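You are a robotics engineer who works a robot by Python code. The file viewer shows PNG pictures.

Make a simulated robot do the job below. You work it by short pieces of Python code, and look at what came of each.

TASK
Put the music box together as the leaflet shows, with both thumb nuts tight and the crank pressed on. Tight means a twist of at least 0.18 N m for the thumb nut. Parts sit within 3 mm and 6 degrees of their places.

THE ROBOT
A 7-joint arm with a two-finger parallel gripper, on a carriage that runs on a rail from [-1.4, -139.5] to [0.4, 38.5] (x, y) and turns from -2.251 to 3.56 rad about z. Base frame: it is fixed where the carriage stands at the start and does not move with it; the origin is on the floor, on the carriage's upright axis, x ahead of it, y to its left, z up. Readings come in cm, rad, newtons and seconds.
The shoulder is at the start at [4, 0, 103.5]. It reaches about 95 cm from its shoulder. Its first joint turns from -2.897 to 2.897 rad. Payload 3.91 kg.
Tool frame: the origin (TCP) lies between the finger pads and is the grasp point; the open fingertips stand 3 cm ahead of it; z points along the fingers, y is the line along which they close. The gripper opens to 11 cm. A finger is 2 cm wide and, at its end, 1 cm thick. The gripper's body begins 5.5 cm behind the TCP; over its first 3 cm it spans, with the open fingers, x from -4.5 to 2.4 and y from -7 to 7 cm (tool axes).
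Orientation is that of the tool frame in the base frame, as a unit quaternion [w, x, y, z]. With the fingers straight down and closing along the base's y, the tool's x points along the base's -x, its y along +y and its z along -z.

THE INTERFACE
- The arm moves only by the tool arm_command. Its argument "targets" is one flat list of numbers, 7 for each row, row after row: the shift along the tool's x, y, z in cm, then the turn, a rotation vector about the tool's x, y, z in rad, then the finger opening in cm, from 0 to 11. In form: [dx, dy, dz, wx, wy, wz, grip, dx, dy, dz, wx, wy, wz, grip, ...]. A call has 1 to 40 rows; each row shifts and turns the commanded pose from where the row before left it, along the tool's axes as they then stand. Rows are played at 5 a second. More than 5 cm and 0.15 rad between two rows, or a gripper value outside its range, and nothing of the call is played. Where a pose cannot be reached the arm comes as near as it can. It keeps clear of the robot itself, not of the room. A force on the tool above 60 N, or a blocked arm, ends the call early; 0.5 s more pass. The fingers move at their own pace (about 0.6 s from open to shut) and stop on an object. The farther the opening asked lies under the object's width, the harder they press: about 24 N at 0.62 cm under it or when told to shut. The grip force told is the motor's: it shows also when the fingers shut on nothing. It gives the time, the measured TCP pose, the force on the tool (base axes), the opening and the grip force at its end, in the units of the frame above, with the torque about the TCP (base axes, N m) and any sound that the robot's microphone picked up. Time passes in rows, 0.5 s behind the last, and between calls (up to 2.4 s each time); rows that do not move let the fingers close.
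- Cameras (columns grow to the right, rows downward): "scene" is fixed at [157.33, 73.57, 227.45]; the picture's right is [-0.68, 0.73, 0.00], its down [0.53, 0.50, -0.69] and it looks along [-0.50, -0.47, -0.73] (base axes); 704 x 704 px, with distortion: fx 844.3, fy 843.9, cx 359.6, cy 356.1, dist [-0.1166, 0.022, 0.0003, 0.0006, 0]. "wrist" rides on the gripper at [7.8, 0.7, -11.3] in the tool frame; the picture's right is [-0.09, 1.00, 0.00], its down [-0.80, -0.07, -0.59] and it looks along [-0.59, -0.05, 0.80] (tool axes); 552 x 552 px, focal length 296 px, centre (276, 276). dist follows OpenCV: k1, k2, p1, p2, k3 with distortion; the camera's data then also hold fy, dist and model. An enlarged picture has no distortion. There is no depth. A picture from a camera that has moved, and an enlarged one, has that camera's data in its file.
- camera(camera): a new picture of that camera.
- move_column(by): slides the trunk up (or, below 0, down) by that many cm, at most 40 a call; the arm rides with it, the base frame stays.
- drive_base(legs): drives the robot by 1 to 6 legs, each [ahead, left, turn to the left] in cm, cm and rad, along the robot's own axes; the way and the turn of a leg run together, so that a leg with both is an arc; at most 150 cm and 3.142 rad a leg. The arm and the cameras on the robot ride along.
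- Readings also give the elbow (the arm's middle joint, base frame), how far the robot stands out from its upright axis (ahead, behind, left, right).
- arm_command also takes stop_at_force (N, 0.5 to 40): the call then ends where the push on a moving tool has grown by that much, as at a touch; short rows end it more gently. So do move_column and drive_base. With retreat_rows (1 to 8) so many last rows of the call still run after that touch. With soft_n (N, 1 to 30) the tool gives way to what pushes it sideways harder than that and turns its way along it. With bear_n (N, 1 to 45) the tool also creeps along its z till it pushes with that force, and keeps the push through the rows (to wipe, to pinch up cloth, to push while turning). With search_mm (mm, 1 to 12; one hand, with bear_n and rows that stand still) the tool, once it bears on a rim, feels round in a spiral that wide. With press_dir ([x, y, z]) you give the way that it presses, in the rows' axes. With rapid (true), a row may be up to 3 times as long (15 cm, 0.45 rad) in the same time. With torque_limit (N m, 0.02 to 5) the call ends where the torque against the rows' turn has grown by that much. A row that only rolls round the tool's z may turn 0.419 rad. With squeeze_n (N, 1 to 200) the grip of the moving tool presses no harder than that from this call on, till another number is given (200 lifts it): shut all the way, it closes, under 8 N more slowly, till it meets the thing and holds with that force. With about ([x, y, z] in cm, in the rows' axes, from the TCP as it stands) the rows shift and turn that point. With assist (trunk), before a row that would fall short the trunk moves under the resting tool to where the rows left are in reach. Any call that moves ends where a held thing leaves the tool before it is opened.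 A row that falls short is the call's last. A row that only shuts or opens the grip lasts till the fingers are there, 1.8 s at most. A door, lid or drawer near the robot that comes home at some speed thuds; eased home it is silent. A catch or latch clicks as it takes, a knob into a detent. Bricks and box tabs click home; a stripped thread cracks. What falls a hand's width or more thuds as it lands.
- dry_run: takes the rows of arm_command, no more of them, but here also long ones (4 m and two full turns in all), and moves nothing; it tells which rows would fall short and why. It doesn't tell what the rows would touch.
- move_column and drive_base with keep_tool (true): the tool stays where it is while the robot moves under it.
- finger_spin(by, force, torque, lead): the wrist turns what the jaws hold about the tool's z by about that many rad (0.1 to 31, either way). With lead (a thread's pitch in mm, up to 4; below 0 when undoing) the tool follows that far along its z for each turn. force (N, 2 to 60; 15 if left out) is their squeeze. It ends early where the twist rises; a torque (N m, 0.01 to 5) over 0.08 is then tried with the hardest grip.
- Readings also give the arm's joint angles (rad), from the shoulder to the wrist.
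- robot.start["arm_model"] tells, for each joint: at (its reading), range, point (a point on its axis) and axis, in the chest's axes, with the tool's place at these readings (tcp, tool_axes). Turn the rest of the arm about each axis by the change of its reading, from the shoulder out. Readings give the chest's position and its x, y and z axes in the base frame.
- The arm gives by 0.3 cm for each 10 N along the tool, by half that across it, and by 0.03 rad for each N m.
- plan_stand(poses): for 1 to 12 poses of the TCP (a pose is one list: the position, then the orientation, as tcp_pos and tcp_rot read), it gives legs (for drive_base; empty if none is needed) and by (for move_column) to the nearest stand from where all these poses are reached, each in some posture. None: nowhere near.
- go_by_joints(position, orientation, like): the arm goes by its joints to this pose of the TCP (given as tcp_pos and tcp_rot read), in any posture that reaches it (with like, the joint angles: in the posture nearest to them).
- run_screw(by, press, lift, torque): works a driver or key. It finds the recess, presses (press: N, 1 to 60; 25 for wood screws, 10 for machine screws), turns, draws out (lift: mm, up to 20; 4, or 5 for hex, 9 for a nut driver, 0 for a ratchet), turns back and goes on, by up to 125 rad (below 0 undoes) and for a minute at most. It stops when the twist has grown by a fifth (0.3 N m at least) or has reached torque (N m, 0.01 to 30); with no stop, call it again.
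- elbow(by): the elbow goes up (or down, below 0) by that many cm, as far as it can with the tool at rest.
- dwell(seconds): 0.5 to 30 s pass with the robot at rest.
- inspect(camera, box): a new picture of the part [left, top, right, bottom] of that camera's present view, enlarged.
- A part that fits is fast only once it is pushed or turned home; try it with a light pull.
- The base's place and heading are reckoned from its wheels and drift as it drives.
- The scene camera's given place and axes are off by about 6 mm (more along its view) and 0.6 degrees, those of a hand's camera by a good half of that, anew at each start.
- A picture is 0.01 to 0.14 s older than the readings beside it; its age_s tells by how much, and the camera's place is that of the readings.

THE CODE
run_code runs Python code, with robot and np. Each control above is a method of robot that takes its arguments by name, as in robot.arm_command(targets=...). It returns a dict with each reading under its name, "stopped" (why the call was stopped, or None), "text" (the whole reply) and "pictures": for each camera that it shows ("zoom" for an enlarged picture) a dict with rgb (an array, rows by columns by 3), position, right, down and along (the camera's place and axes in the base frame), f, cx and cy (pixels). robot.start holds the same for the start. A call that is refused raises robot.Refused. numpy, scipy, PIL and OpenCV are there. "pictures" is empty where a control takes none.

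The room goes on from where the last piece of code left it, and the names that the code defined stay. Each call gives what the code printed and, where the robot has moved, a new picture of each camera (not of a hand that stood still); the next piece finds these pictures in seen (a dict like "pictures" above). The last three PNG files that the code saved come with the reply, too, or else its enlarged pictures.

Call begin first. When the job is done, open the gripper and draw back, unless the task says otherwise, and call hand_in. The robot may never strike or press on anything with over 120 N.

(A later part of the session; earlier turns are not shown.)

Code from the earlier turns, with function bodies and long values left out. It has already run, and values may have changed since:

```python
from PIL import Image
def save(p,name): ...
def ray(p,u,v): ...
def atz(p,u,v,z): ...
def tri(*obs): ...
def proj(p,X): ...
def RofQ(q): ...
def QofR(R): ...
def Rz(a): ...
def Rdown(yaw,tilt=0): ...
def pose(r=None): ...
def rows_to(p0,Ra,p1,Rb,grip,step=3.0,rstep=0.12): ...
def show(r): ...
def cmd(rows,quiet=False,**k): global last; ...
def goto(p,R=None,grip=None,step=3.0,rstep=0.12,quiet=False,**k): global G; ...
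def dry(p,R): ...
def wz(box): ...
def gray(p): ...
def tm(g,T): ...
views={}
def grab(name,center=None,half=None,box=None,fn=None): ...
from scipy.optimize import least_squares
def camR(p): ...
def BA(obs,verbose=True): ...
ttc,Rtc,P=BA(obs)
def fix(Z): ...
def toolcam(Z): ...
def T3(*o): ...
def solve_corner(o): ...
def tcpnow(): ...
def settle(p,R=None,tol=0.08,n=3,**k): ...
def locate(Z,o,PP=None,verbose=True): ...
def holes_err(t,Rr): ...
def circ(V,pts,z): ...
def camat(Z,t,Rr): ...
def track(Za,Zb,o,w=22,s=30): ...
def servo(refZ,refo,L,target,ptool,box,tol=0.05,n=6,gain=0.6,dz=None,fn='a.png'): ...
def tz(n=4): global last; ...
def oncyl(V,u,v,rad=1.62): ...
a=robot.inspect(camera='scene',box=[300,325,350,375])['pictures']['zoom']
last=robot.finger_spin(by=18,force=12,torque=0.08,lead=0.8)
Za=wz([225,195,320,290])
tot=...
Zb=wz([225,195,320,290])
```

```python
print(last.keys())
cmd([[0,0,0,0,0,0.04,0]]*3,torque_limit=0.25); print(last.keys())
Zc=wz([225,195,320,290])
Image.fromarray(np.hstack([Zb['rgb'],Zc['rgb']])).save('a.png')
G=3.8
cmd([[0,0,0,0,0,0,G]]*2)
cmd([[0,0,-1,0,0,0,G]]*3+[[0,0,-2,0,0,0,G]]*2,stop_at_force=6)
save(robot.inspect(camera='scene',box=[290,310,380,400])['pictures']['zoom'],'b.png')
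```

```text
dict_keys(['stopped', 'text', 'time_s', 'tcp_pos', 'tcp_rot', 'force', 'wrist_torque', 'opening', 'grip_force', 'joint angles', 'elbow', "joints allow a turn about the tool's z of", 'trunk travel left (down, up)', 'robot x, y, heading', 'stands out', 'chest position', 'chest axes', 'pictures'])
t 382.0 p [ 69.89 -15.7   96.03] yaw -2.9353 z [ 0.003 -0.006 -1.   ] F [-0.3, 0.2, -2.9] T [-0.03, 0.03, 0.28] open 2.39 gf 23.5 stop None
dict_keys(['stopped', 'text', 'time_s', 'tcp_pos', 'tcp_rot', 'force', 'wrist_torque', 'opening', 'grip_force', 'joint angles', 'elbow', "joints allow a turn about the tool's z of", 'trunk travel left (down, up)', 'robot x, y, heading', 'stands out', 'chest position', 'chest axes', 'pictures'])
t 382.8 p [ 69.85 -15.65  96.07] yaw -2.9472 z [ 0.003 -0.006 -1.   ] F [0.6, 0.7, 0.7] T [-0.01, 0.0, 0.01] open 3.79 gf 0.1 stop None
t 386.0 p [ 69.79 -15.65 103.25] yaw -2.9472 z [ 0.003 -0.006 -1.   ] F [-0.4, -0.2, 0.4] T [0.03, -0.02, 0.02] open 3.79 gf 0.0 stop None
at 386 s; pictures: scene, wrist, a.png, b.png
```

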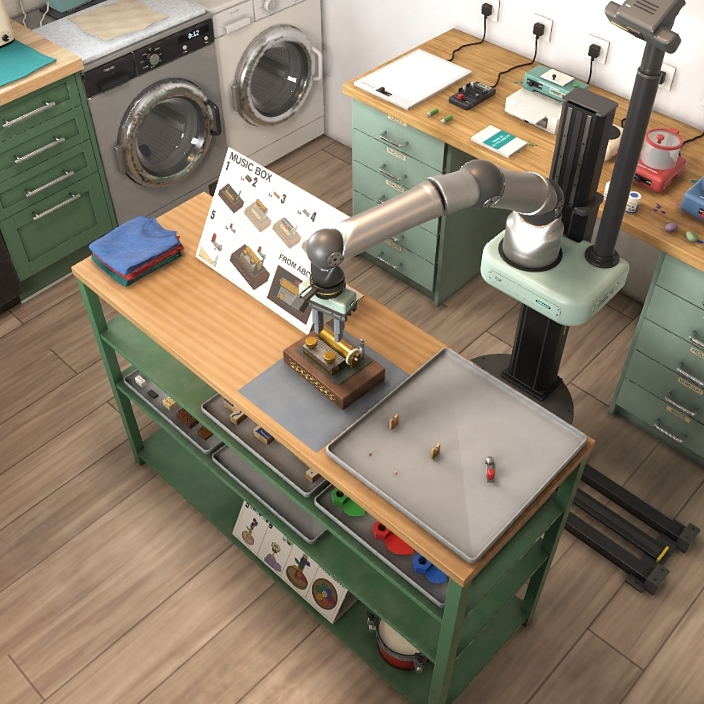

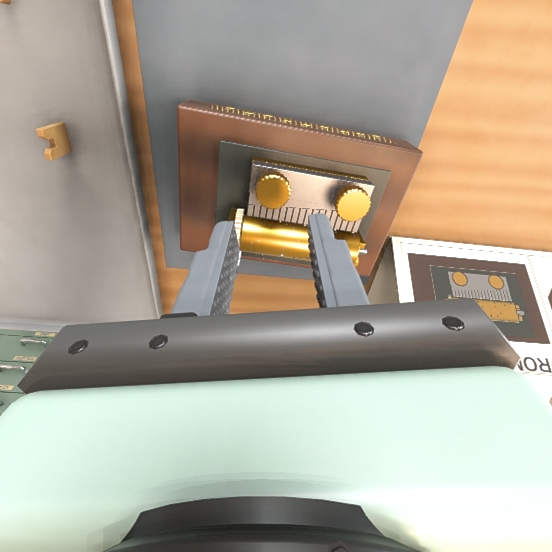

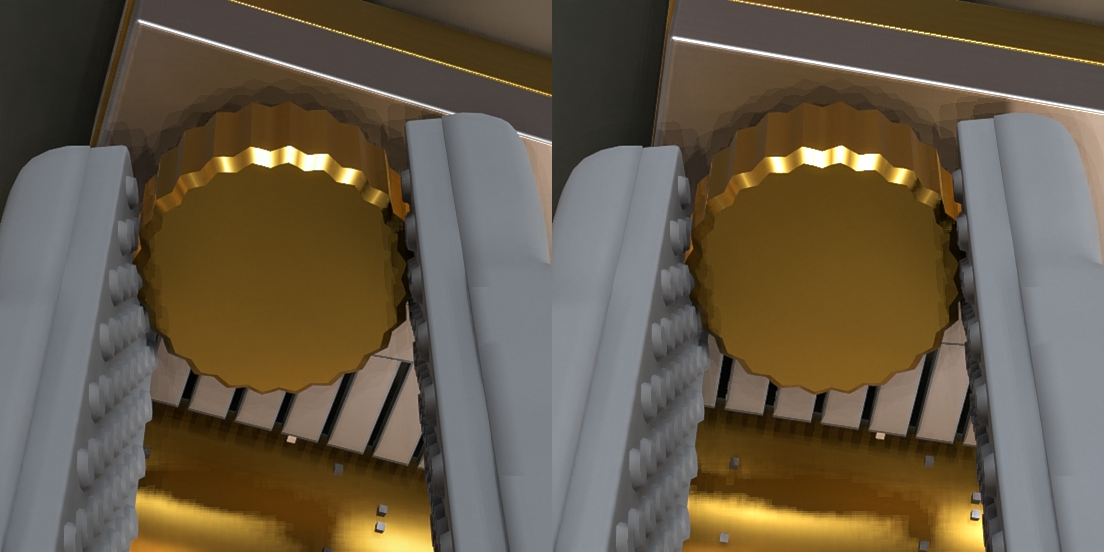

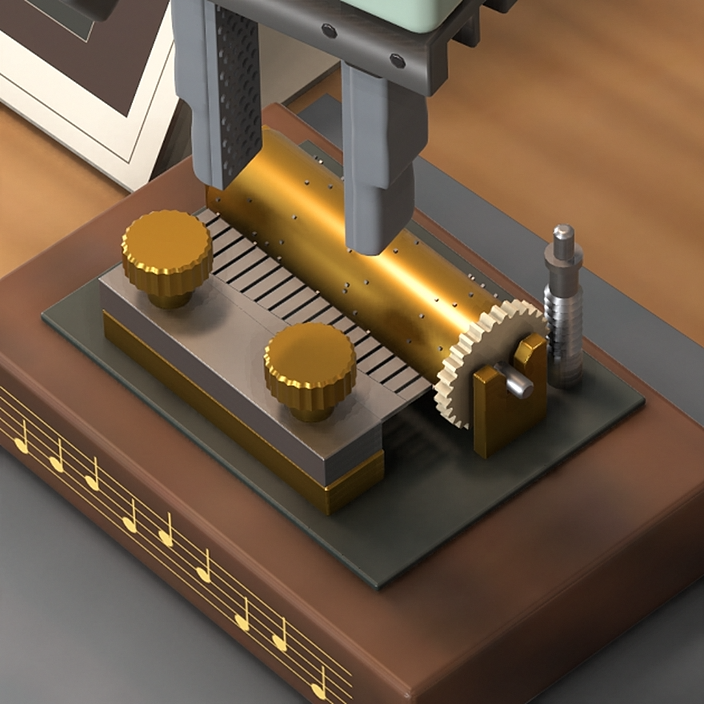

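```python
G=5
goto([66,-5,103],Rdown(-np.pi/2),step=2.5)
last=robot.drive_base(legs=[[0.1,13,0]]); show(last)
goto([65,20,100],Rdown(-0.5),step=2.5)
goto([64.5,23.5,96],Rdown(0.66),step=2)
Z=grab('crB',[65.5,25,86.5],65,fn='a.png')
save(robot.inspect(camera='scene',box=[465,445,515,495])['pictures']['zoom'],'b.png')
```

```text
t 388.9 p [ 66.1   -5.25 102.71] yaw -1.5680 z [-0.001 -0.001 -1.   ] F [-0.6, 0.1, -0.2] T [-0.01, 0.03, -0.01] open 4.98 gf 0.1 stop None
t 390.3 p [ 66.15   7.45 102.72] yaw -1.5694 z [-0.001 -0.001 -1.   ] F [0.5, -0.2, 0.7] T [0.0, -0.05, 0.0] open 4.98 gf 0.0 stop None
t 392.6 p [ 65.    20.17 100.03] yaw -0.5035 z [-0.    -0.002 -1.   ] F [0.4, -0.4, 0.3] T [0.04, 0.01, 0.0] open 4.98 gf 0.0 stop None
t 395.1 p [64.41 23.29 96.04] yaw 0.6663 z [ 0.001 -0.002 -1.   ] F [0.5, -0.3, -0.3] T [0.02, -0.03, -0.01] open 4.98 gf 0.1 stop None
at 395 s; pictures: scene, wrist, a.png, b.png
```

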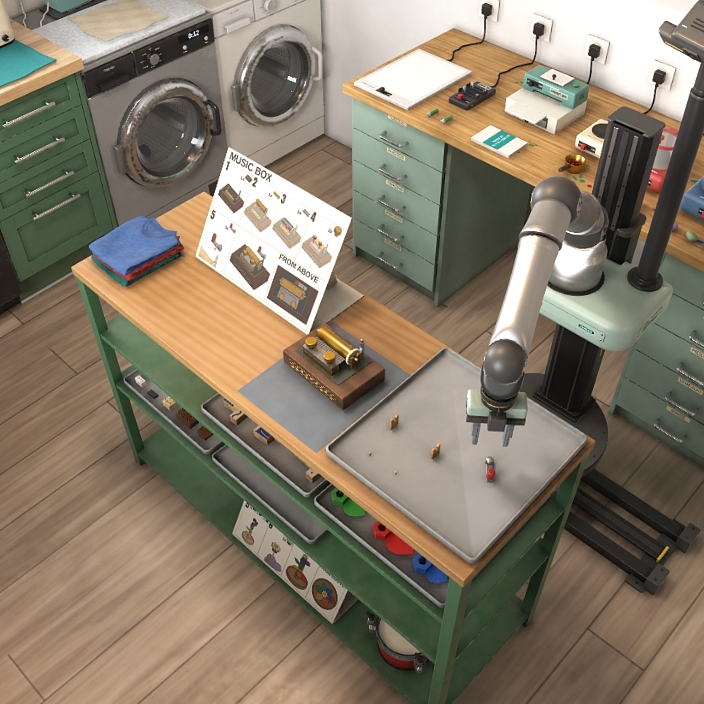

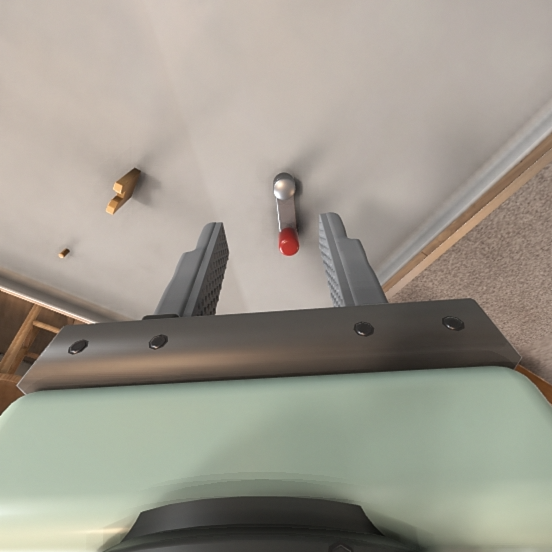

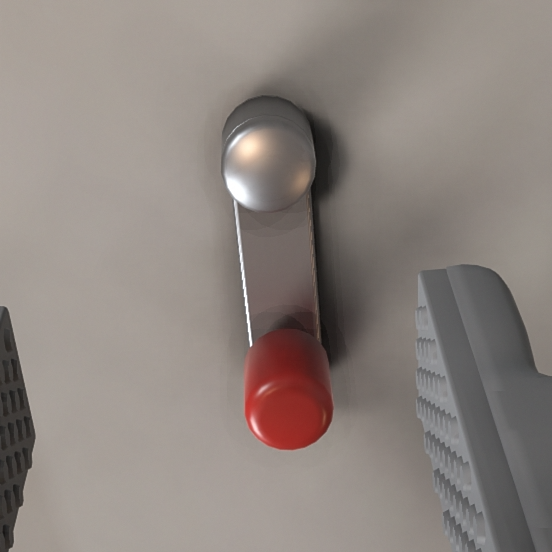

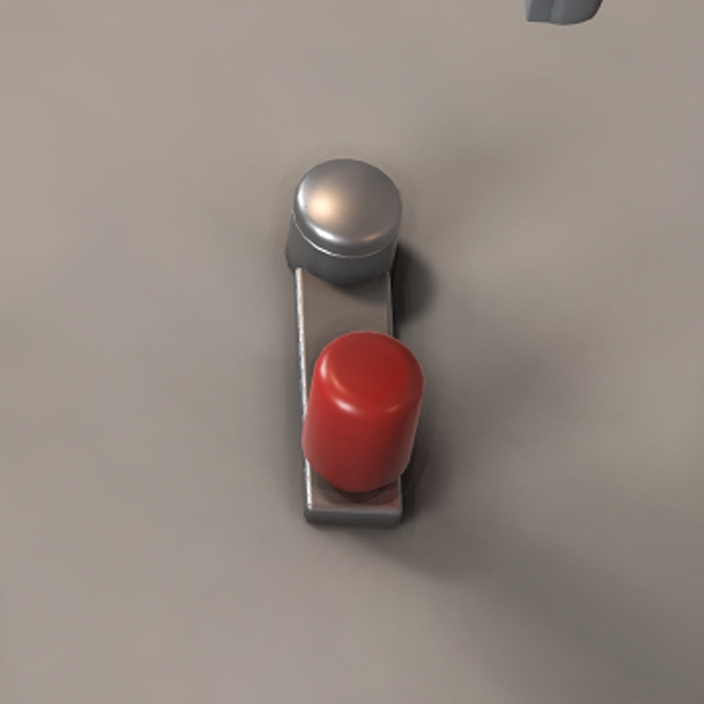

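```python
V=fix(views['crB']); print(V['tcpf'])
for z in (86.6,86.8,87.0): print(z,circ(V,[(222,165),(316,160),(272,211),(236,196),(302,198)],z))
print('bottom',circ(V,[(265,96),(233,111),(298,107),(223,130)],85.35))
print('knob',circ(V,[(246,410),(334,405),(291,450),(260,440),(322,437)],88.0))
a1,a2,b1,b2=[atz(V,u,v,85.75) for u,v in [(235,203),(250,345),(310,196),(320,340)]]
for a,b in ((a1,a2),(b1,b2)): d=b-a; print(a,b,np.arctan2(d[1],d[0]))
print('width',np.linalg.norm(a1-b1))
VA=fix(views['crA'])
for (p,q) in [((181,207),(310,291)),((206,131),(417,278))]:
    d=atz(VA,*q,85.75)-atz(VA,*p,85.75); print(np.arctan2(d[1],d[0]))
print(circ(VA,[(105,150),(150,96),(160,208),(120,188),(190,196)],86.8))
```

```text
[64.461 23.396 96.031]
86.6 (array([63.769, 23.865]), np.float64(0.7860652511287113))
86.8 (array([63.712, 23.821]), np.float64(0.7784439294104755))
87.0 (array([63.654, 23.778]), np.float64(0.7708226076930327))
bottom (array([63.804, 23.867]), np.float64(0.8053461593314379))
knob (array([66.856, 26.359]), np.float64(0.7825010456875405))
[64.91  23.916 85.75 ] [67.109 25.695 85.75 ] 0.6799593321705156
[64.076 24.957 85.75 ] [66.291 26.75  85.75 ] 0.6806142114099282
width 1.3331785931902937
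0.6802562204717733
0.6665292931552363
(array([63.761, 23.919]), np.float64(0.796095164352914))
at 395 s; pictures: none, as the robot has not moved
```

```python
Rk=Rdown(0.678); G=3.2
goto([63.79,23.87,91],Rk,step=1.5)
settle([63.79,23.87,91],None,tol=0.1,n=2)
p=tcpnow(); p0,Ra=pose(); d=Ra.T@(np.array([63.79,23.87,88.72])-p)
cmd([list(d/6)+[0,0,0,G]]*6,stop_at_force=3); print(tcpnow())
Z=grab('crC',box=[205,185,345,325],fn='a.png')
```

```text
t 396.6 p [63.96 24.08 91.09] yaw 0.6770 z [-0.001 -0.003 -1.   ] F [0.6, -0.7, 0.5] T [0.01, -0.01, -0.01] open 3.16 gf 0.1 stop None
t 397.6 p [63.77 23.9  90.98] yaw 0.6770 z [ 0.001 -0.004 -1.   ] F [0.8, 0.4, 0.7] T [0.02, -0.04, 0.03] open 3.16 gf 0.1 stop None
tcp [63.681 24.001 91.014]
t 399.3 p [63.73 23.78 88.77] yaw 0.6770 z [-0.001 -0.003 -1.   ] F [0.1, 0.8, -0.1] T [0.01, 0.0, 0.0] open 3.16 gf 0.0 stop None
[63.767 23.773 88.799]
at 399 s; pictures: scene, wrist, a.png
```

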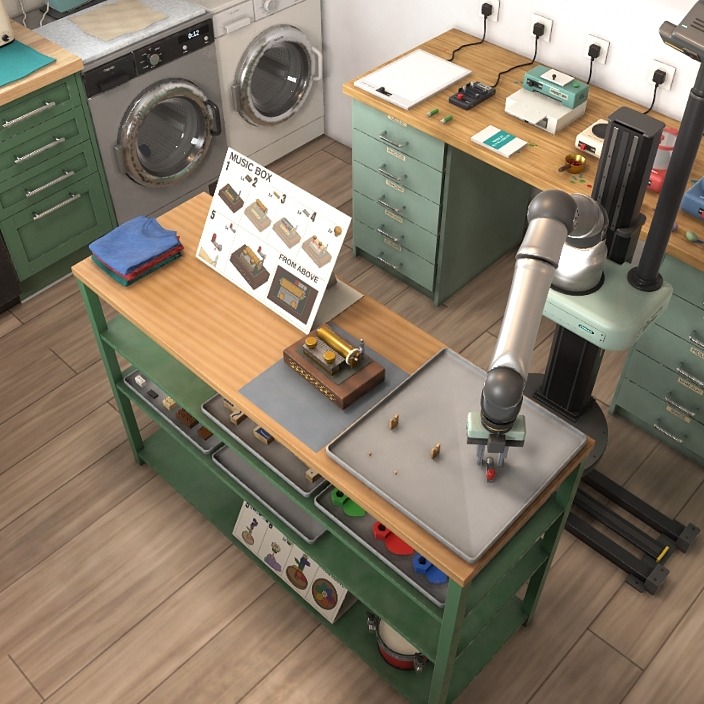

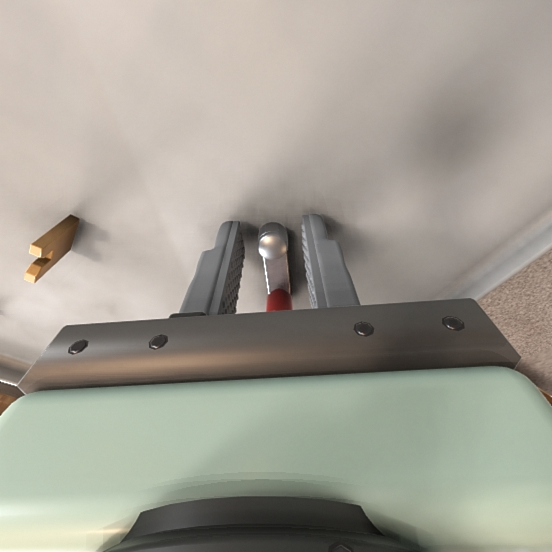

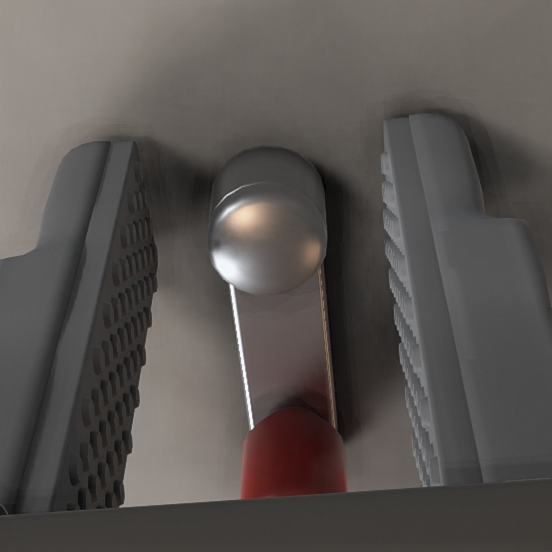

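```python
G=0
cmd([[0,0,0,0,0,0,0]]*3,squeeze_n=12); cmd([[0,0,0,0,0,0,0]]*2,squeeze_n=200); pg=tcpnow(); print(pg)
Z=grab('crD',box=[205,185,345,325],fn='a.png')
cmd([[0,0,-0.5,0,0,0,0]]*4+[[0,0,-2,0,0,0,0]]*3)
Z=grab('crE',box=[205,185,345,325],fn='b.png')
```

```text
t 400.9 p [63.75 23.77 88.76] yaw 0.6770 z [-0.003  0.001 -1.   ] F [-0.5, -0.5, -0.8] T [-0.03, -0.05, 0.0] open 1.55 gf 11.9 stop None
t 401.4 p [63.75 23.77 88.76] yaw 0.6770 z [-0.003  0.001 -1.   ] F [-0.4, 0.6, -0.5] T [0.0, 0.0, 0.0] open 1.53 gf 23.9 stop None
[63.714 23.784 88.778]
t 403.3 p [63.7  23.8  96.63] yaw 0.6770 z [-0.003  0.001 -1.   ] F [-0.1, 0.7, -0.2] T [0.0, 0.0, 0.0] open 1.52 gf 24.3 stop None
at 403 s; pictures: scene, wrist, a.png, b.png
```

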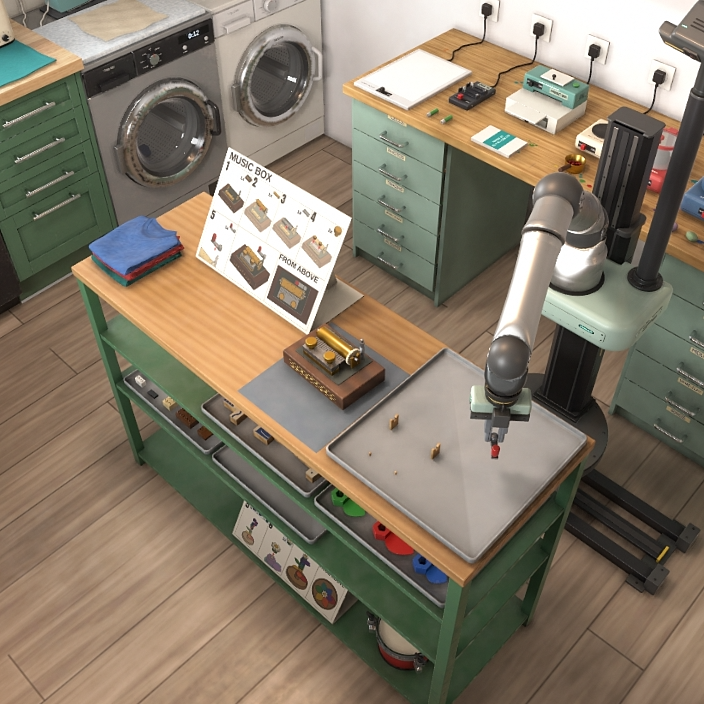

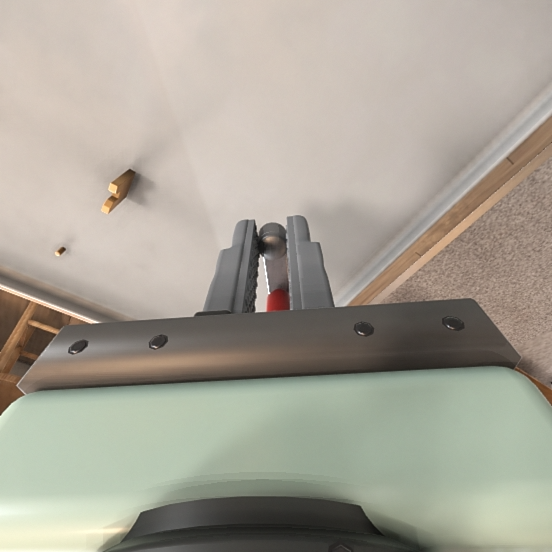

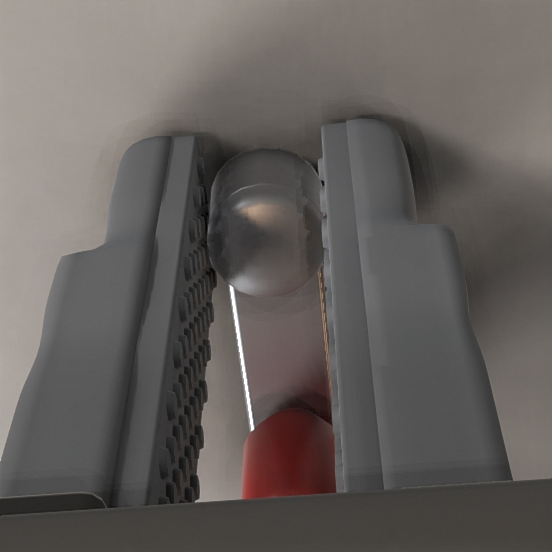

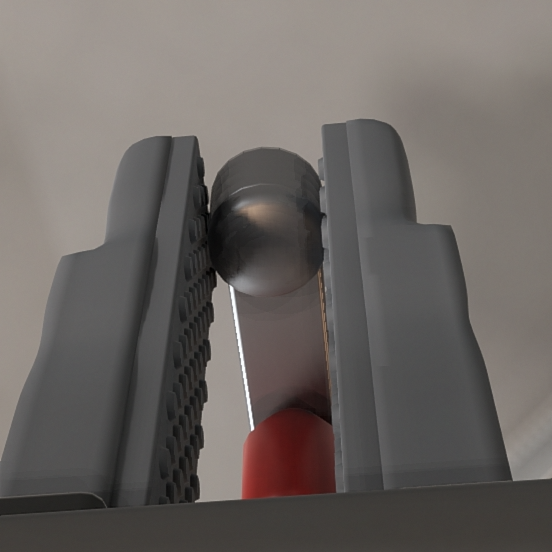

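```python
Vt=toolcam(views['crE'])
X=np.array([atz(Vt,u,v,3.43)[:2] for u,v in [(265,148),(229,161),(303,158),(216,177),(245,152),(285,150)]])
s=least_squares(lambda c:np.linalg.norm(X-c,axis=1)-0.8,[0,0]); print(s.x,s.fun)
hb=np.r_[s.x,3.43]
print('top',circ(Vt,[(268,296),(232,285),(305,282),(214,260)],88.78-86.65))
a,b=atz(Vt,231,287,3.03),atz(Vt,251,429,3.03); print('arm',a,b,np.arctan2(-(b-a)[1],-(b-a)[0]))
a,b=atz(Vt,320,272,3.03),atz(Vt,330,410,3.03); print('arm',a,b,np.arctan2(-(b-a)[1],-(b-a)[0]))
yk=-np.pi/2-0.06; Rk=Rdown(yk)
goto([63.7,20,103],Rdown(0.3),step=2)
goto([63,-5,103],Rdown(-1.4),step=2,rstep=0.1)
goto([62.52,-12.88,101.3],Rk,step=1.5)
Z=grab('crF',box=[190,120,410,340],fn='a.png')
```

```text
[-0.156  0.011] [-0.005  0.002  0.006  0.004 -0.003 -0.   ]
top (array([-0.222, -0.006]), np.float64(0.7121235496053936))
arm [-1.318 -0.634  3.03 ] [-3.995 -0.62   3.03 ] -0.005246339336113778
arm [-1.176  0.666  3.03 ] [-3.72  0.65  3.03] 0.00660608899224267
t 404.6 p [ 63.66  19.93 103.08] yaw 0.2991 z [-0.004 -0.001 -1.   ] F [0.6, 0.3, 0.2] T [-0.01, 0.03, 0.01] open 1.52 gf 24.6 stop None
t 408.4 p [ 63.14  -5.13 103.03] yaw -1.3995 z [ 0.004  0.002 -1.   ] F [-0.7, 1.4, -0.4] T [-0.03, 0.0, -0.01] open 1.52 gf 23.8 stop None
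t 410.1 p [ 62.23 -12.68 101.05] yaw -1.6288 z [ 0.007  0.001 -1.   ] F [0.2, 0.7, -0.4] T [0.01, 0.0, 0.01] open 1.52 gf 24.2 stop None
at 410 s; pictures: scene, wrist, a.png
```

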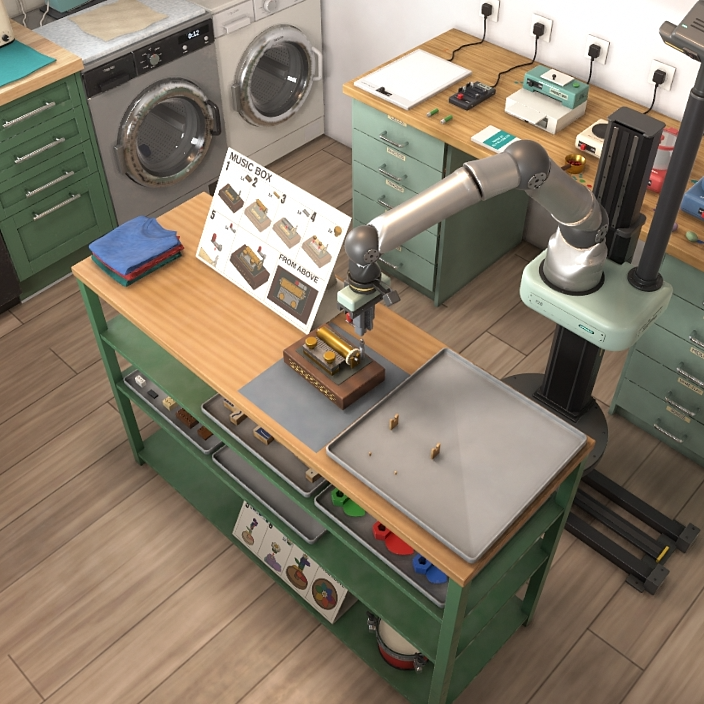

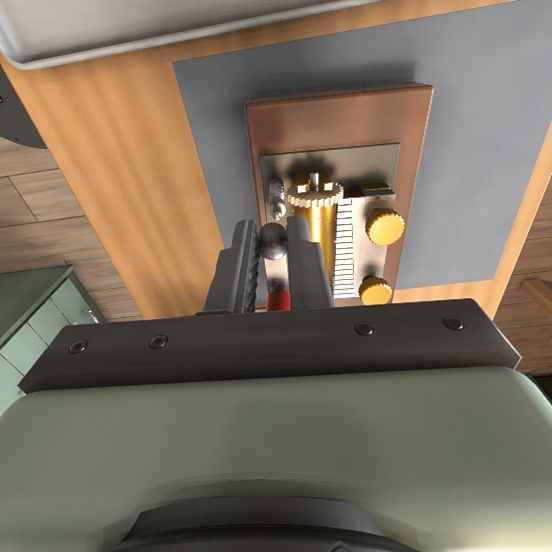

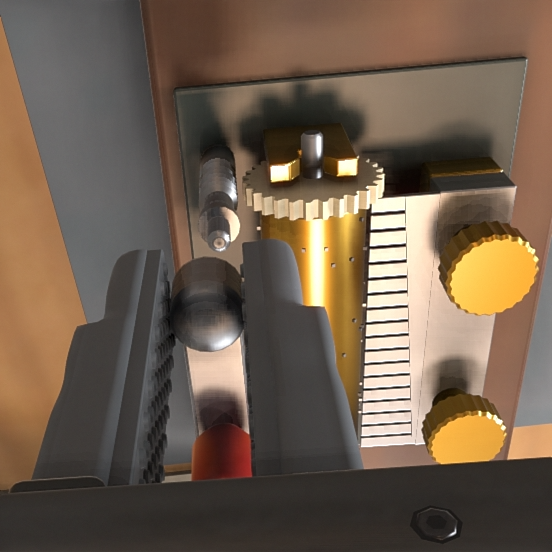

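```python
Z=views['crF']; V=fix(Z); print(V['tcpf'])
w=atz(V,220,242,95.15); pBR=atz(V,175,88,89.16); pFR=atz(V,527,58,89.16)
print(w,w-P['w'],pBR-P['pBR'],pFR-P['pFR'])
d=pFR-pBR; print('box yaw',np.arctan2(d[1],d[0]))
e=w-(V['tcpf']+Z['R']@hb); print(e)
d=e.copy(); d[2]=0
cmd([list(Z['R'].T@d*0.85)+[0,0,0,0]])
Z=grab('crG',box=[230,140,350,260],fn='a.png')
```

```text
[ 62.288 -12.684 101.08 ]
[ 62.597 -12.884  95.15 ] [0.098 0.025 0.02 ] [0.083 0.087 0.007] [ 0.069  0.024 -0.01 ]
box yaw -0.06687832510453208
[ 0.283 -0.047 -2.5  ]
t 410.6 p [ 62.56 -12.74 101.26] yaw -1.6288 z [ 0.007  0.001 -1.   ] F [0.1, 0.2, -0.8] T [0.02, 0.0, 0.01] open 1.52 gf 23.9 stop None
at 411 s; pictures: scene, wrist, a.png
```

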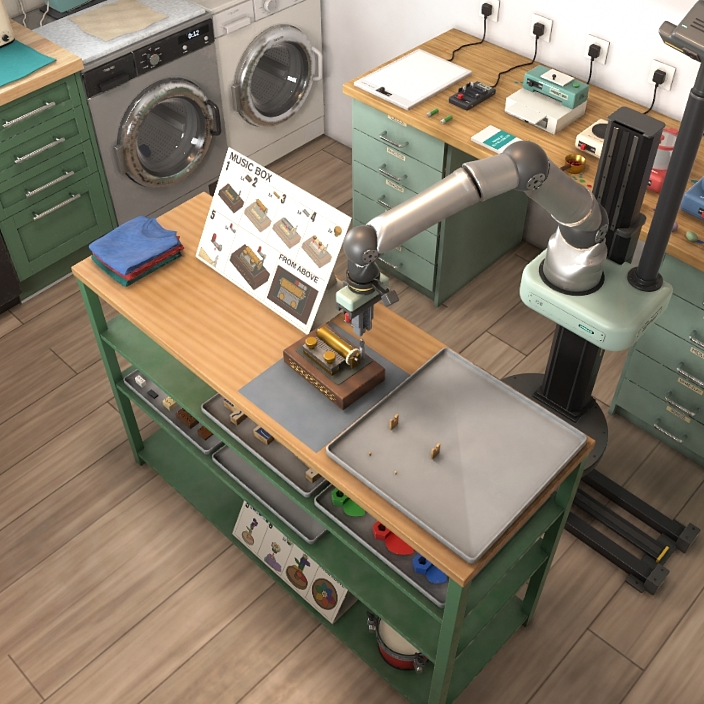

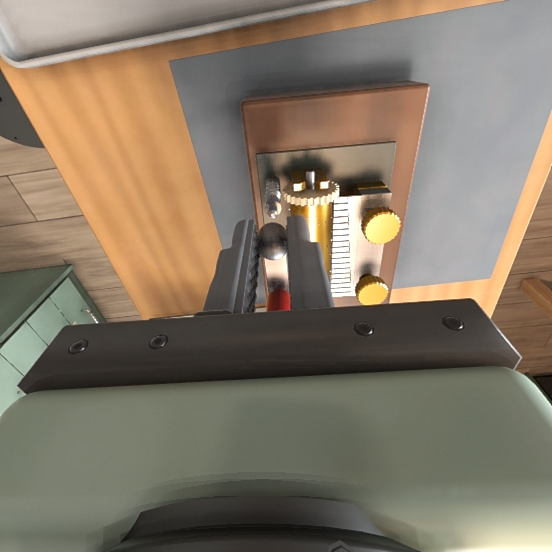

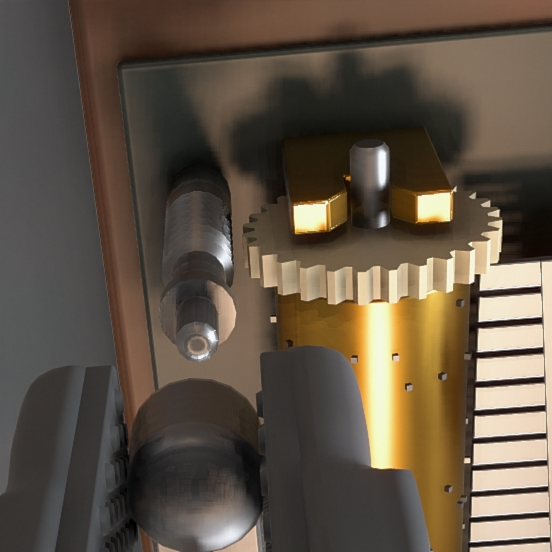

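```python
Z=views['crG']; V=fix(Z); print(V['tcpf'])
L3=dict(w=atz(V,198,345,95.15),b1=atz(V,294,235,92.42),b2=atz(V,453,222,92.42),b3=atz(V,292,205,92.42),b4=atz(V,452,191,92.42),p=atz(V,120,66,89.16))
print(L3)
for z in (94.1,94.2,94.3,94.4): print(z,atz(V,198,313,z),np.linalg.norm(atz(V,160,315,z)-atz(V,236,311,z)))
print('pin dia',np.linalg.norm(atz(V,177,342,95)-atz(V,218,339,95)))
e=L3['w']-(V['tcpf']+Z['R']@hb); print(e); e[2]+=0.4
cmd([list(Z['R'].T@e/6)+[0,0,0,0]]*6,stop_at_force=3)
Z=grab('crH',box=[230,140,350,260],fn='a.png')
```

```text
[ 62.623 -12.819 101.255]
{'w': array([ 62.648, -12.958,  95.15 ]), 'b1': array([ 64.155, -12.637,  92.42 ]), 'b2': array([ 66.538, -12.791,  92.42 ]), 'b3': array([ 64.176, -12.177,  92.42 ]), 'b4': array([ 66.543, -12.319,  92.42 ]), 'p': array([ 61.705, -10.627,  89.16 ])}
94.1 [ 62.647 -12.943  94.1  ] 1.0892884643006995
94.2 [ 62.654 -12.901  94.2  ] 1.0833576200984625
94.3 [ 62.661 -12.859  94.3  ] 1.0774267758962333
94.4 [ 62.667 -12.816  94.4  ] 1.0714959316939894
pin dia 0.5669068820127373
[-0.001  0.013 -2.675]
t 412.3 p [ 62.56 -12.8   98.92] yaw -1.6288 z [ 0.007  0.001 -1.   ] F [-0.4, -0.4, -0.2] T [0.0, -0.01, 0.02] open 1.52 gf 24.2 stop None
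at 412 s; pictures: scene, wrist, a.png
```

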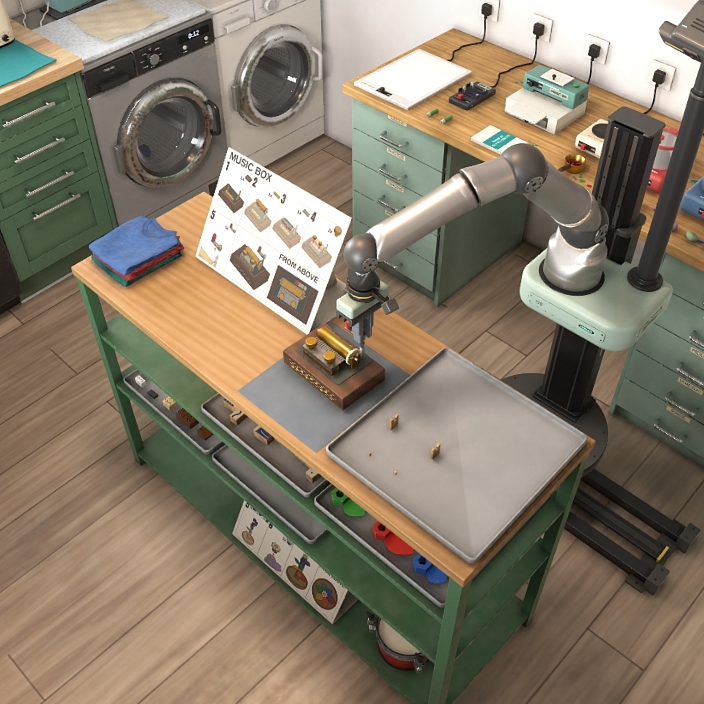

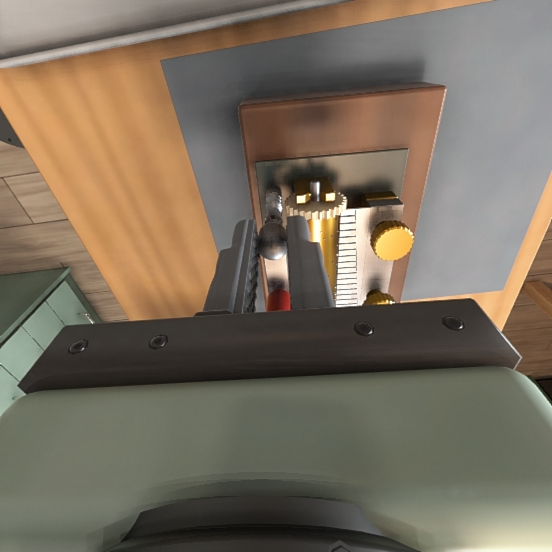

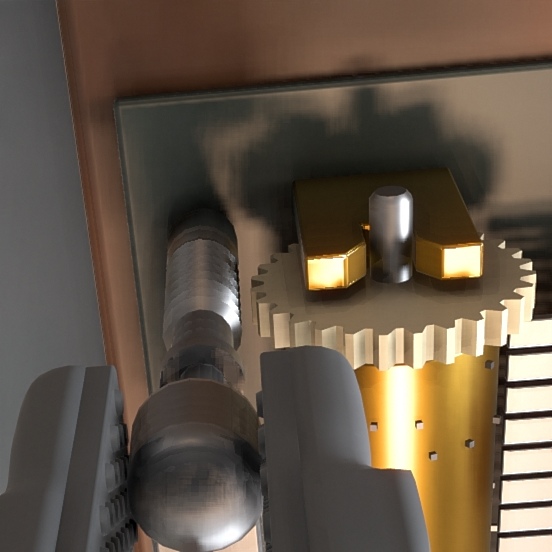

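```python
oK=dict(b1=(307,291),b2=(483,277),b3=(305,259),b4=(482,244),p=(115,101))
t3,R3=locate(views['crH'],oK,L3)
e=servo(views['crH'],oK,L3,L3['w'],hb,[230,140,350,260],dz=0.25,tol=0.04)
if np.linalg.norm(e[:2])<0.06:
    cmd([[0,0,0.1,0,0,0,0]]*14,stop_at_force=4); print(tcpnow())
    e=servo(views['crH'],oK,L3,L3['w'],hb,[230,140,350,260],n=0)
save(robot.inspect(camera='scene',box=[335,315,385,365])['pictures']['zoom'],'b.png')
```

```text
tcp [ 62.565 -12.887  98.904] vs [ 62.503 -12.784  98.965] drot [-0. -0. -0.] res [-0.   0.2 -0.2  0.2 -0.  -0.2  0.1 -0.3  0.2  0.2]
5 err [ 0.056  0.081 -0.328]
5 err [ 0.015  0.086 -0.324]
5 err [ 0.011  0.086 -0.226]
5 err [-0.062  0.03  -0.189]
5 err [-0.066  0.013 -0.262]
5 err [-0.066  0.018 -0.271]
5 err [-0.069  0.015 -0.281]
at 415 s; pictures: scene, wrist, a.png, b.png
```

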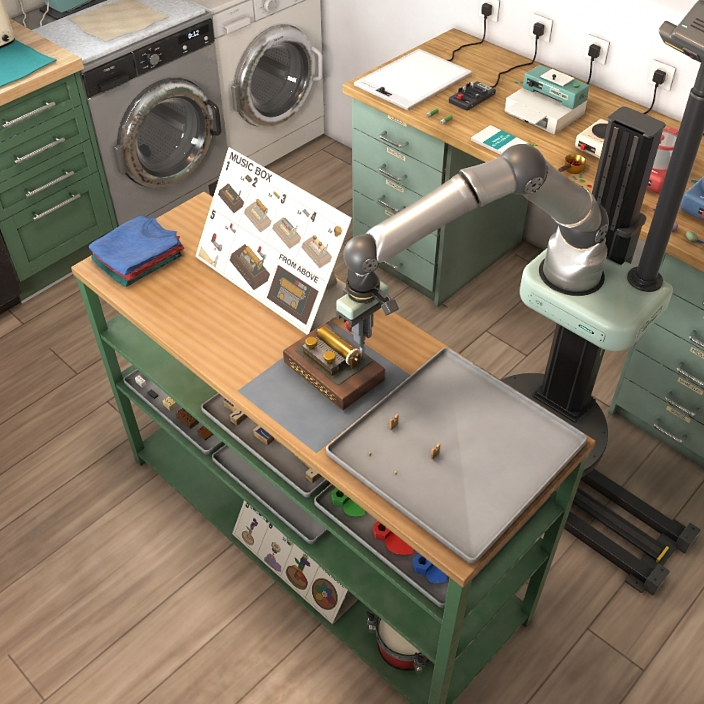

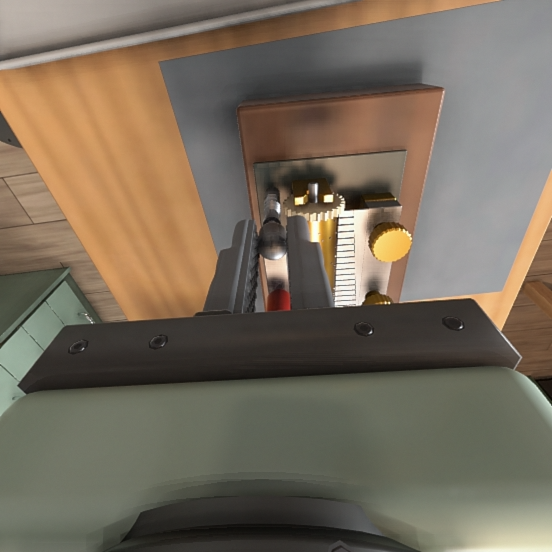

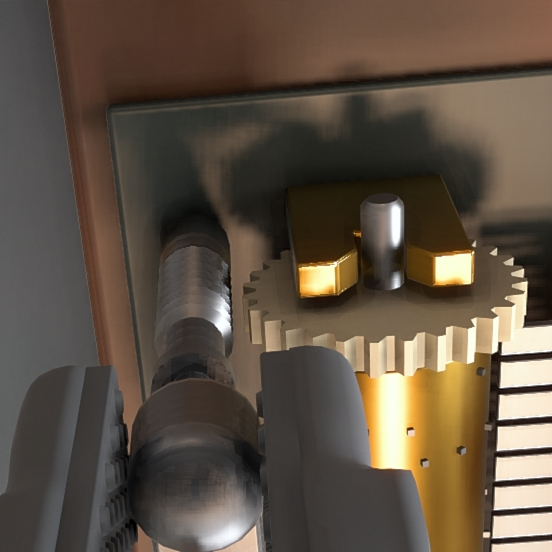

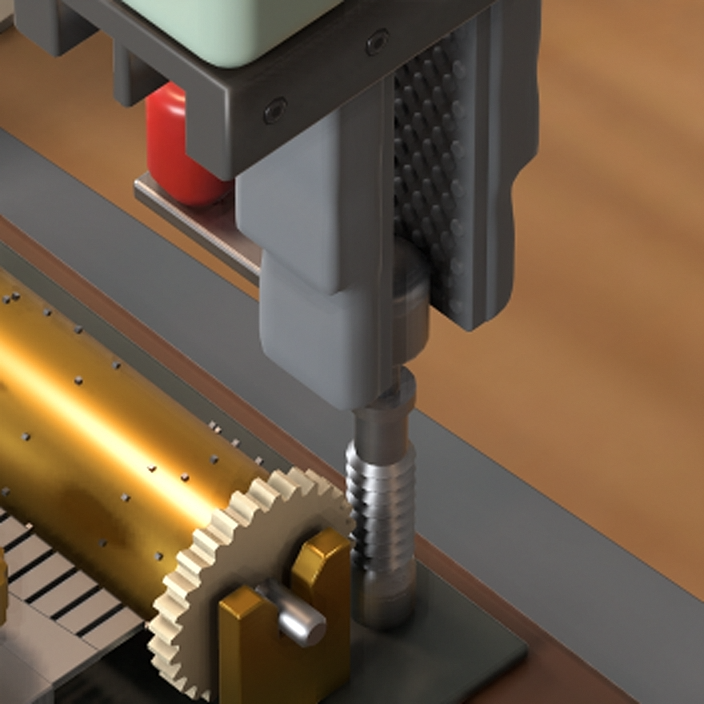

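```python
cmd([[0,0,0.08,0,0,0,0]]*2,stop_at_force=4)
e=servo(views['crH'],oK,L3,L3['w'],hb,[230,140,350,260],n=0)
if np.linalg.norm(e[:2])<0.1:
    cmd([[0,0,0.1,0,0,0,0]]*14,stop_at_force=4); print(tcpnow())
    e=servo(views['crH'],oK,L3,L3['w'],hb,[230,140,350,260],n=0)
save(robot.inspect(camera='scene',box=[335,315,385,365])['pictures']['zoom'],'b.png')
```

```text
t 415.3 p [ 62.65 -12.74  98.62] yaw -1.6288 z [ 0.007  0.001 -1.   ] F [-0.6, -0.4, 0.0] T [0.01, 0.0, 0.0] open 1.52 gf 24.0 stop None
5 err [-0.016 -0.064 -0.048]
t 418.4 p [ 62.59 -12.73  97.8 ] yaw -1.6302 z [ 0.009  0.003 -1.   ] F [2.9, -2.3, 0.3] T [-0.01, 0.04, 0.01] open 1.52 gf 23.8 stop stopped in row 13: the force on the tool changed by as much as was asked; the commanded pose now lies on the row's line, as far along as the tool got
[ 62.561 -12.716  97.753]
1 err [-0.038  0.001  0.811]
at 418 s; pictures: scene, wrist, a.png, b.png
```

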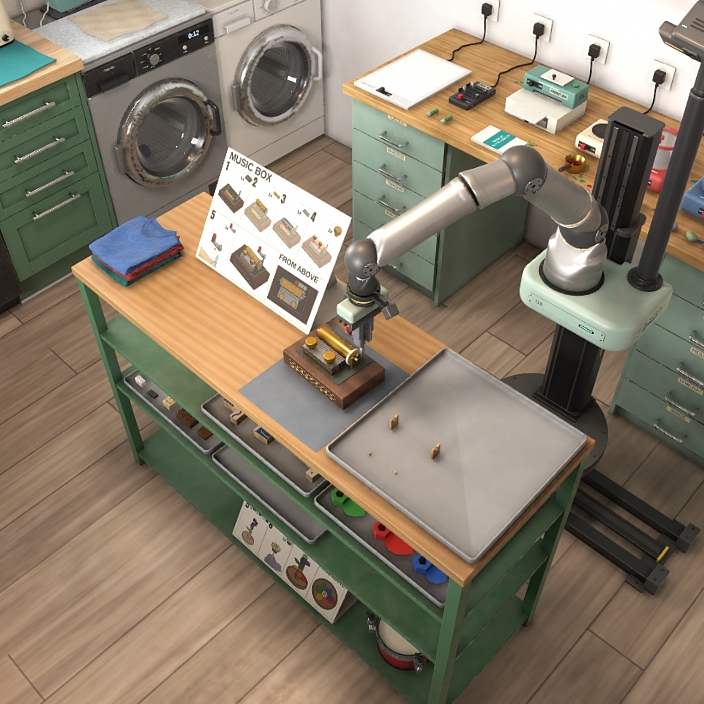

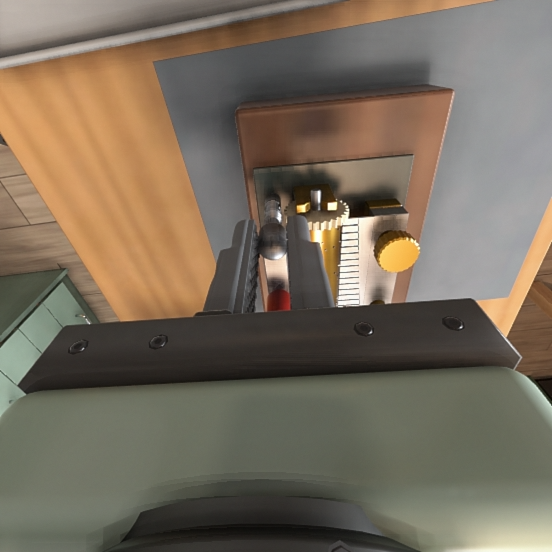

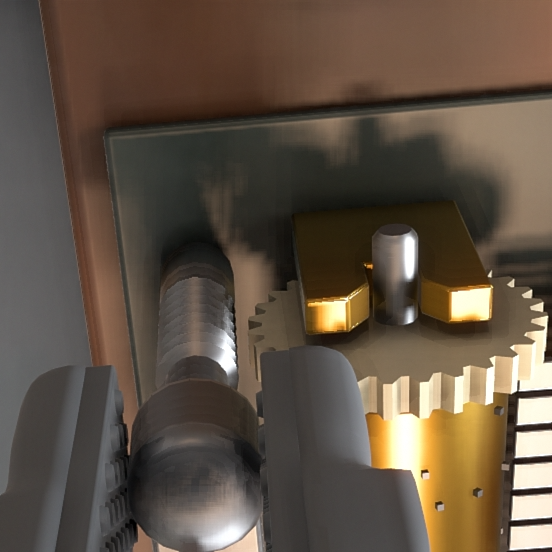

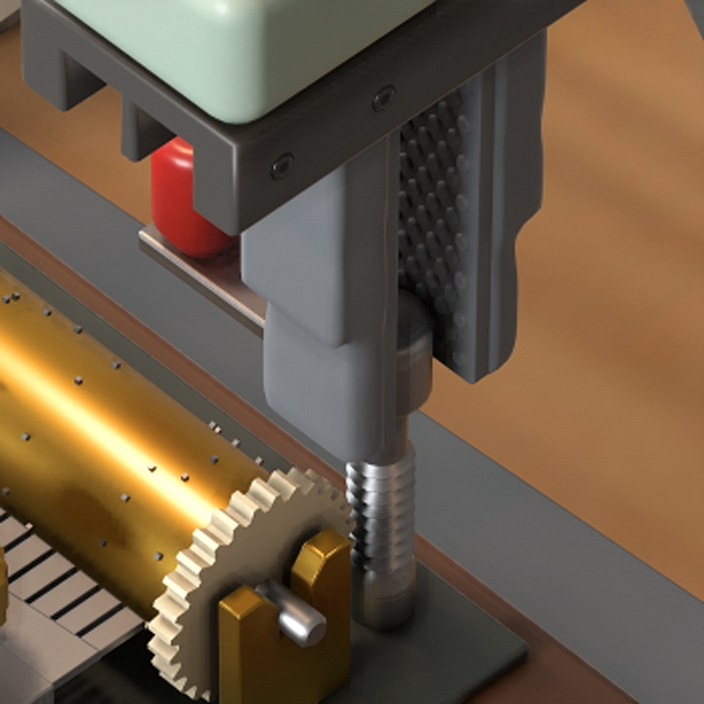

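```python
p0,Ra=pose()
cmd([list(Ra.T@np.array([0.04,-0.035,0]))+[0,0,0,0]])
for i in range(5):
    cmd([[0,0,0.07,0,0,0,0]]*3+[[0,0,0,0,0,0,0]]*2)
    print('   ',tcpnow(),last.get('mean force'),[l for l in last['text'].split('\n') if 'sound' in l or 'heard' in l or 'click' in l])
    if last['force'][2]>24 or last['stopped']: break
Z=grab('crI',box=[230,140,350,260],fn='a.png')
save(robot.inspect(camera='scene',box=[335,315,385,365])['pictures']['zoom'],'b.png')
```

```text
t 419.0 p [ 62.61 -12.74  97.8 ] yaw -1.6288 z [ 0.     0.003 -1.   ] F [-2.3, -0.8, 0.5] T [-0.06, 0.01, 0.02] open 1.52 gf 24.0 stop None
t 420.0 p [ 62.61 -12.74  97.8 ] yaw -1.6288 z [ 0.     0.006 -1.   ] F [-2.1, 2.3, 6.4] T [0.01, 0.07, -0.02] open 1.52 gf 23.9 stop None
    [ 62.604 -12.719  97.761] [-2.37, 0.92, 6.6] []
t 421.1 p [ 62.6  -12.74  97.8 ] yaw -1.6274 z [ 0.003  0.003 -1.   ] F [-0.6, 0.3, 6.7] T [-0.02, 0.03, -0.01] open 1.52 gf 24.1 stop None
    [ 62.52  -12.651  97.771] [-0.33, -0.25, 8.12] []
t 422.2 p [ 62.59 -12.74  97.79] yaw -1.6274 z [ 0.007  0.004 -1.   ] F [0.4, 1.1, 11.7] T [-0.01, 0.0, -0.03] open 1.52 gf 23.7 stop None
    [ 62.604 -12.724  97.789] [0.21, 0.84, 11.34] []
t 423.3 p [ 62.49 -12.66  97.53] yaw -1.6302 z [ 0.004  0.004 -1.   ] F [-1.2, 0.1, 12.4] T [0.0, 0.05, 0.0] open 1.53 gf 23.9 stop None
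    [ 62.477 -12.652  97.585] [-1.06, 0.24, 12.25] []
t 424.4 p [ 62.55 -12.82  97.35] yaw -1.6302 z [ 0.004  0.004 -1.   ] F [-0.7, 0.0, 12.0] T [0.01, 0.04, -0.01] open 1.52 gf 23.5 stop None
    [ 62.537 -12.767  97.3  ] [-1.31, -0.29, 12.05] []
at 424 s; pictures: scene, wrist, a.png, b.png
```

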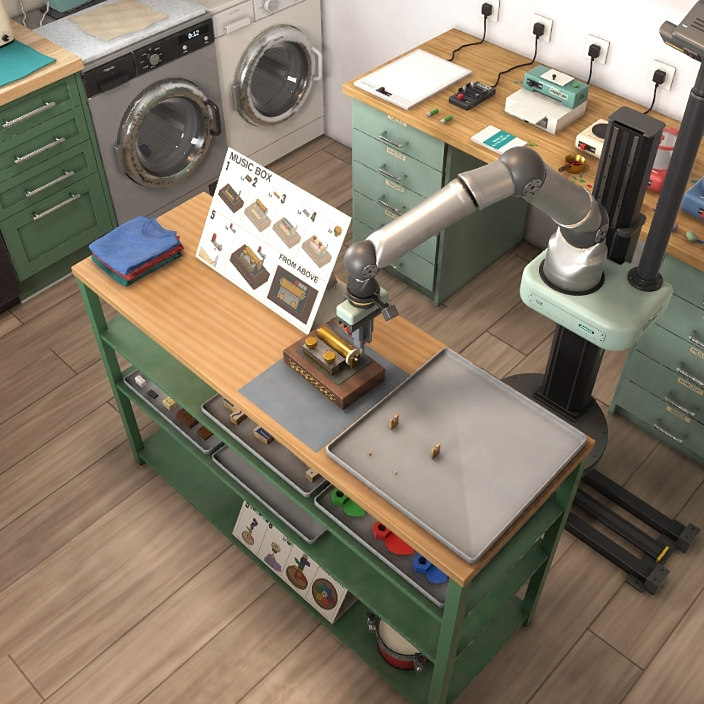

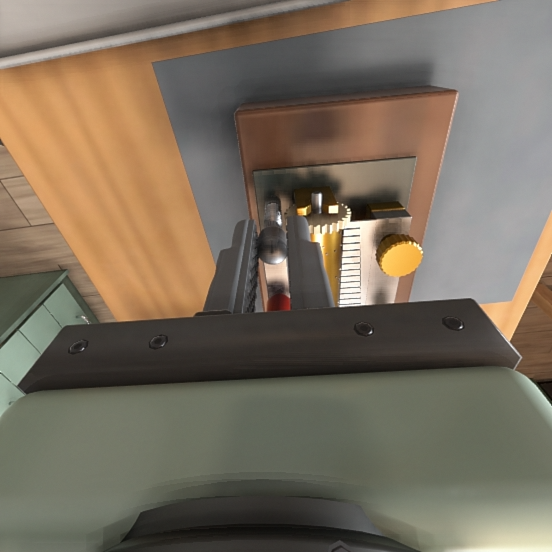

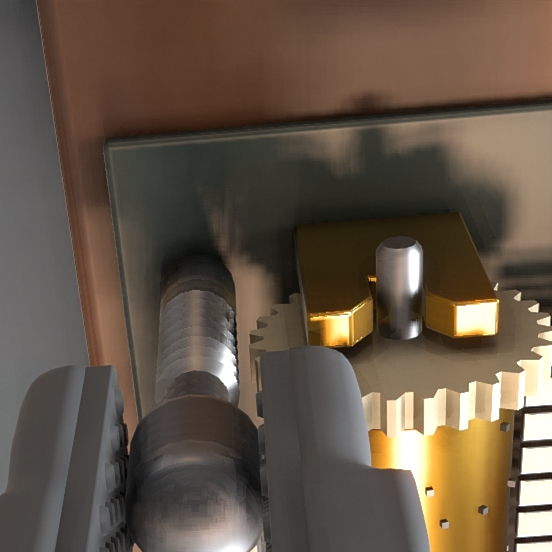

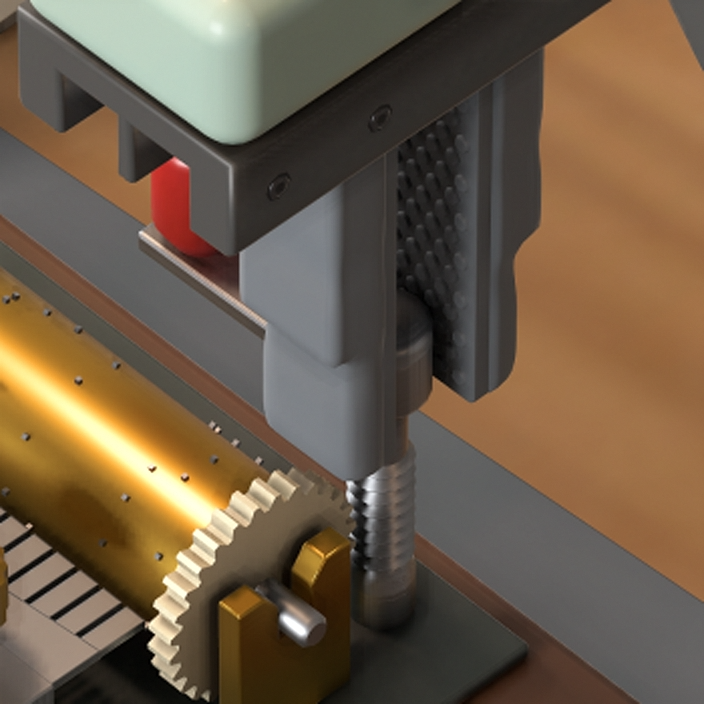

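```python
cmd([[0,0,-0.1,0,0,0,0]]*3)
G=2.6
cmd([[0,0,0,0,0,0,G]]*2)
cmd([[0,0,-0.7,0,0,0,G]]*7,stop_at_force=5)
save(robot.inspect(camera='scene',box=[340,320,380,360])['pictures']['zoom'],'b.png')
Z=grab('crJ',box=[210,140,370,300],fn='a.png')
```

```text
t 425.1 p [ 62.56 -12.83  97.35] yaw -1.6288 z [ 0.003  0.006 -1.   ] F [-3.2, 0.9, 5.7] T [-0.01, 0.03, -0.04] open 1.52 gf 23.7 stop None
t 427.1 p [ 62.58 -12.61  97.19] yaw -1.6288 z [ 0.003  0.006 -1.   ] F [0.0, -0.1, -0.8] T [-0.02, 0.04, 0.04] open 2.61 gf 0.0 stop None
t 429.4 p [ 62.67 -12.62 101.83] yaw -1.6288 z [ 0.002  0.004 -1.   ] F [-0.2, 0.0, -0.3] T [-0.01, 0.01, 0.01] open 2.61 gf 0.1 stop None
at 429 s; pictures: scene, wrist, b.png, a.png
```

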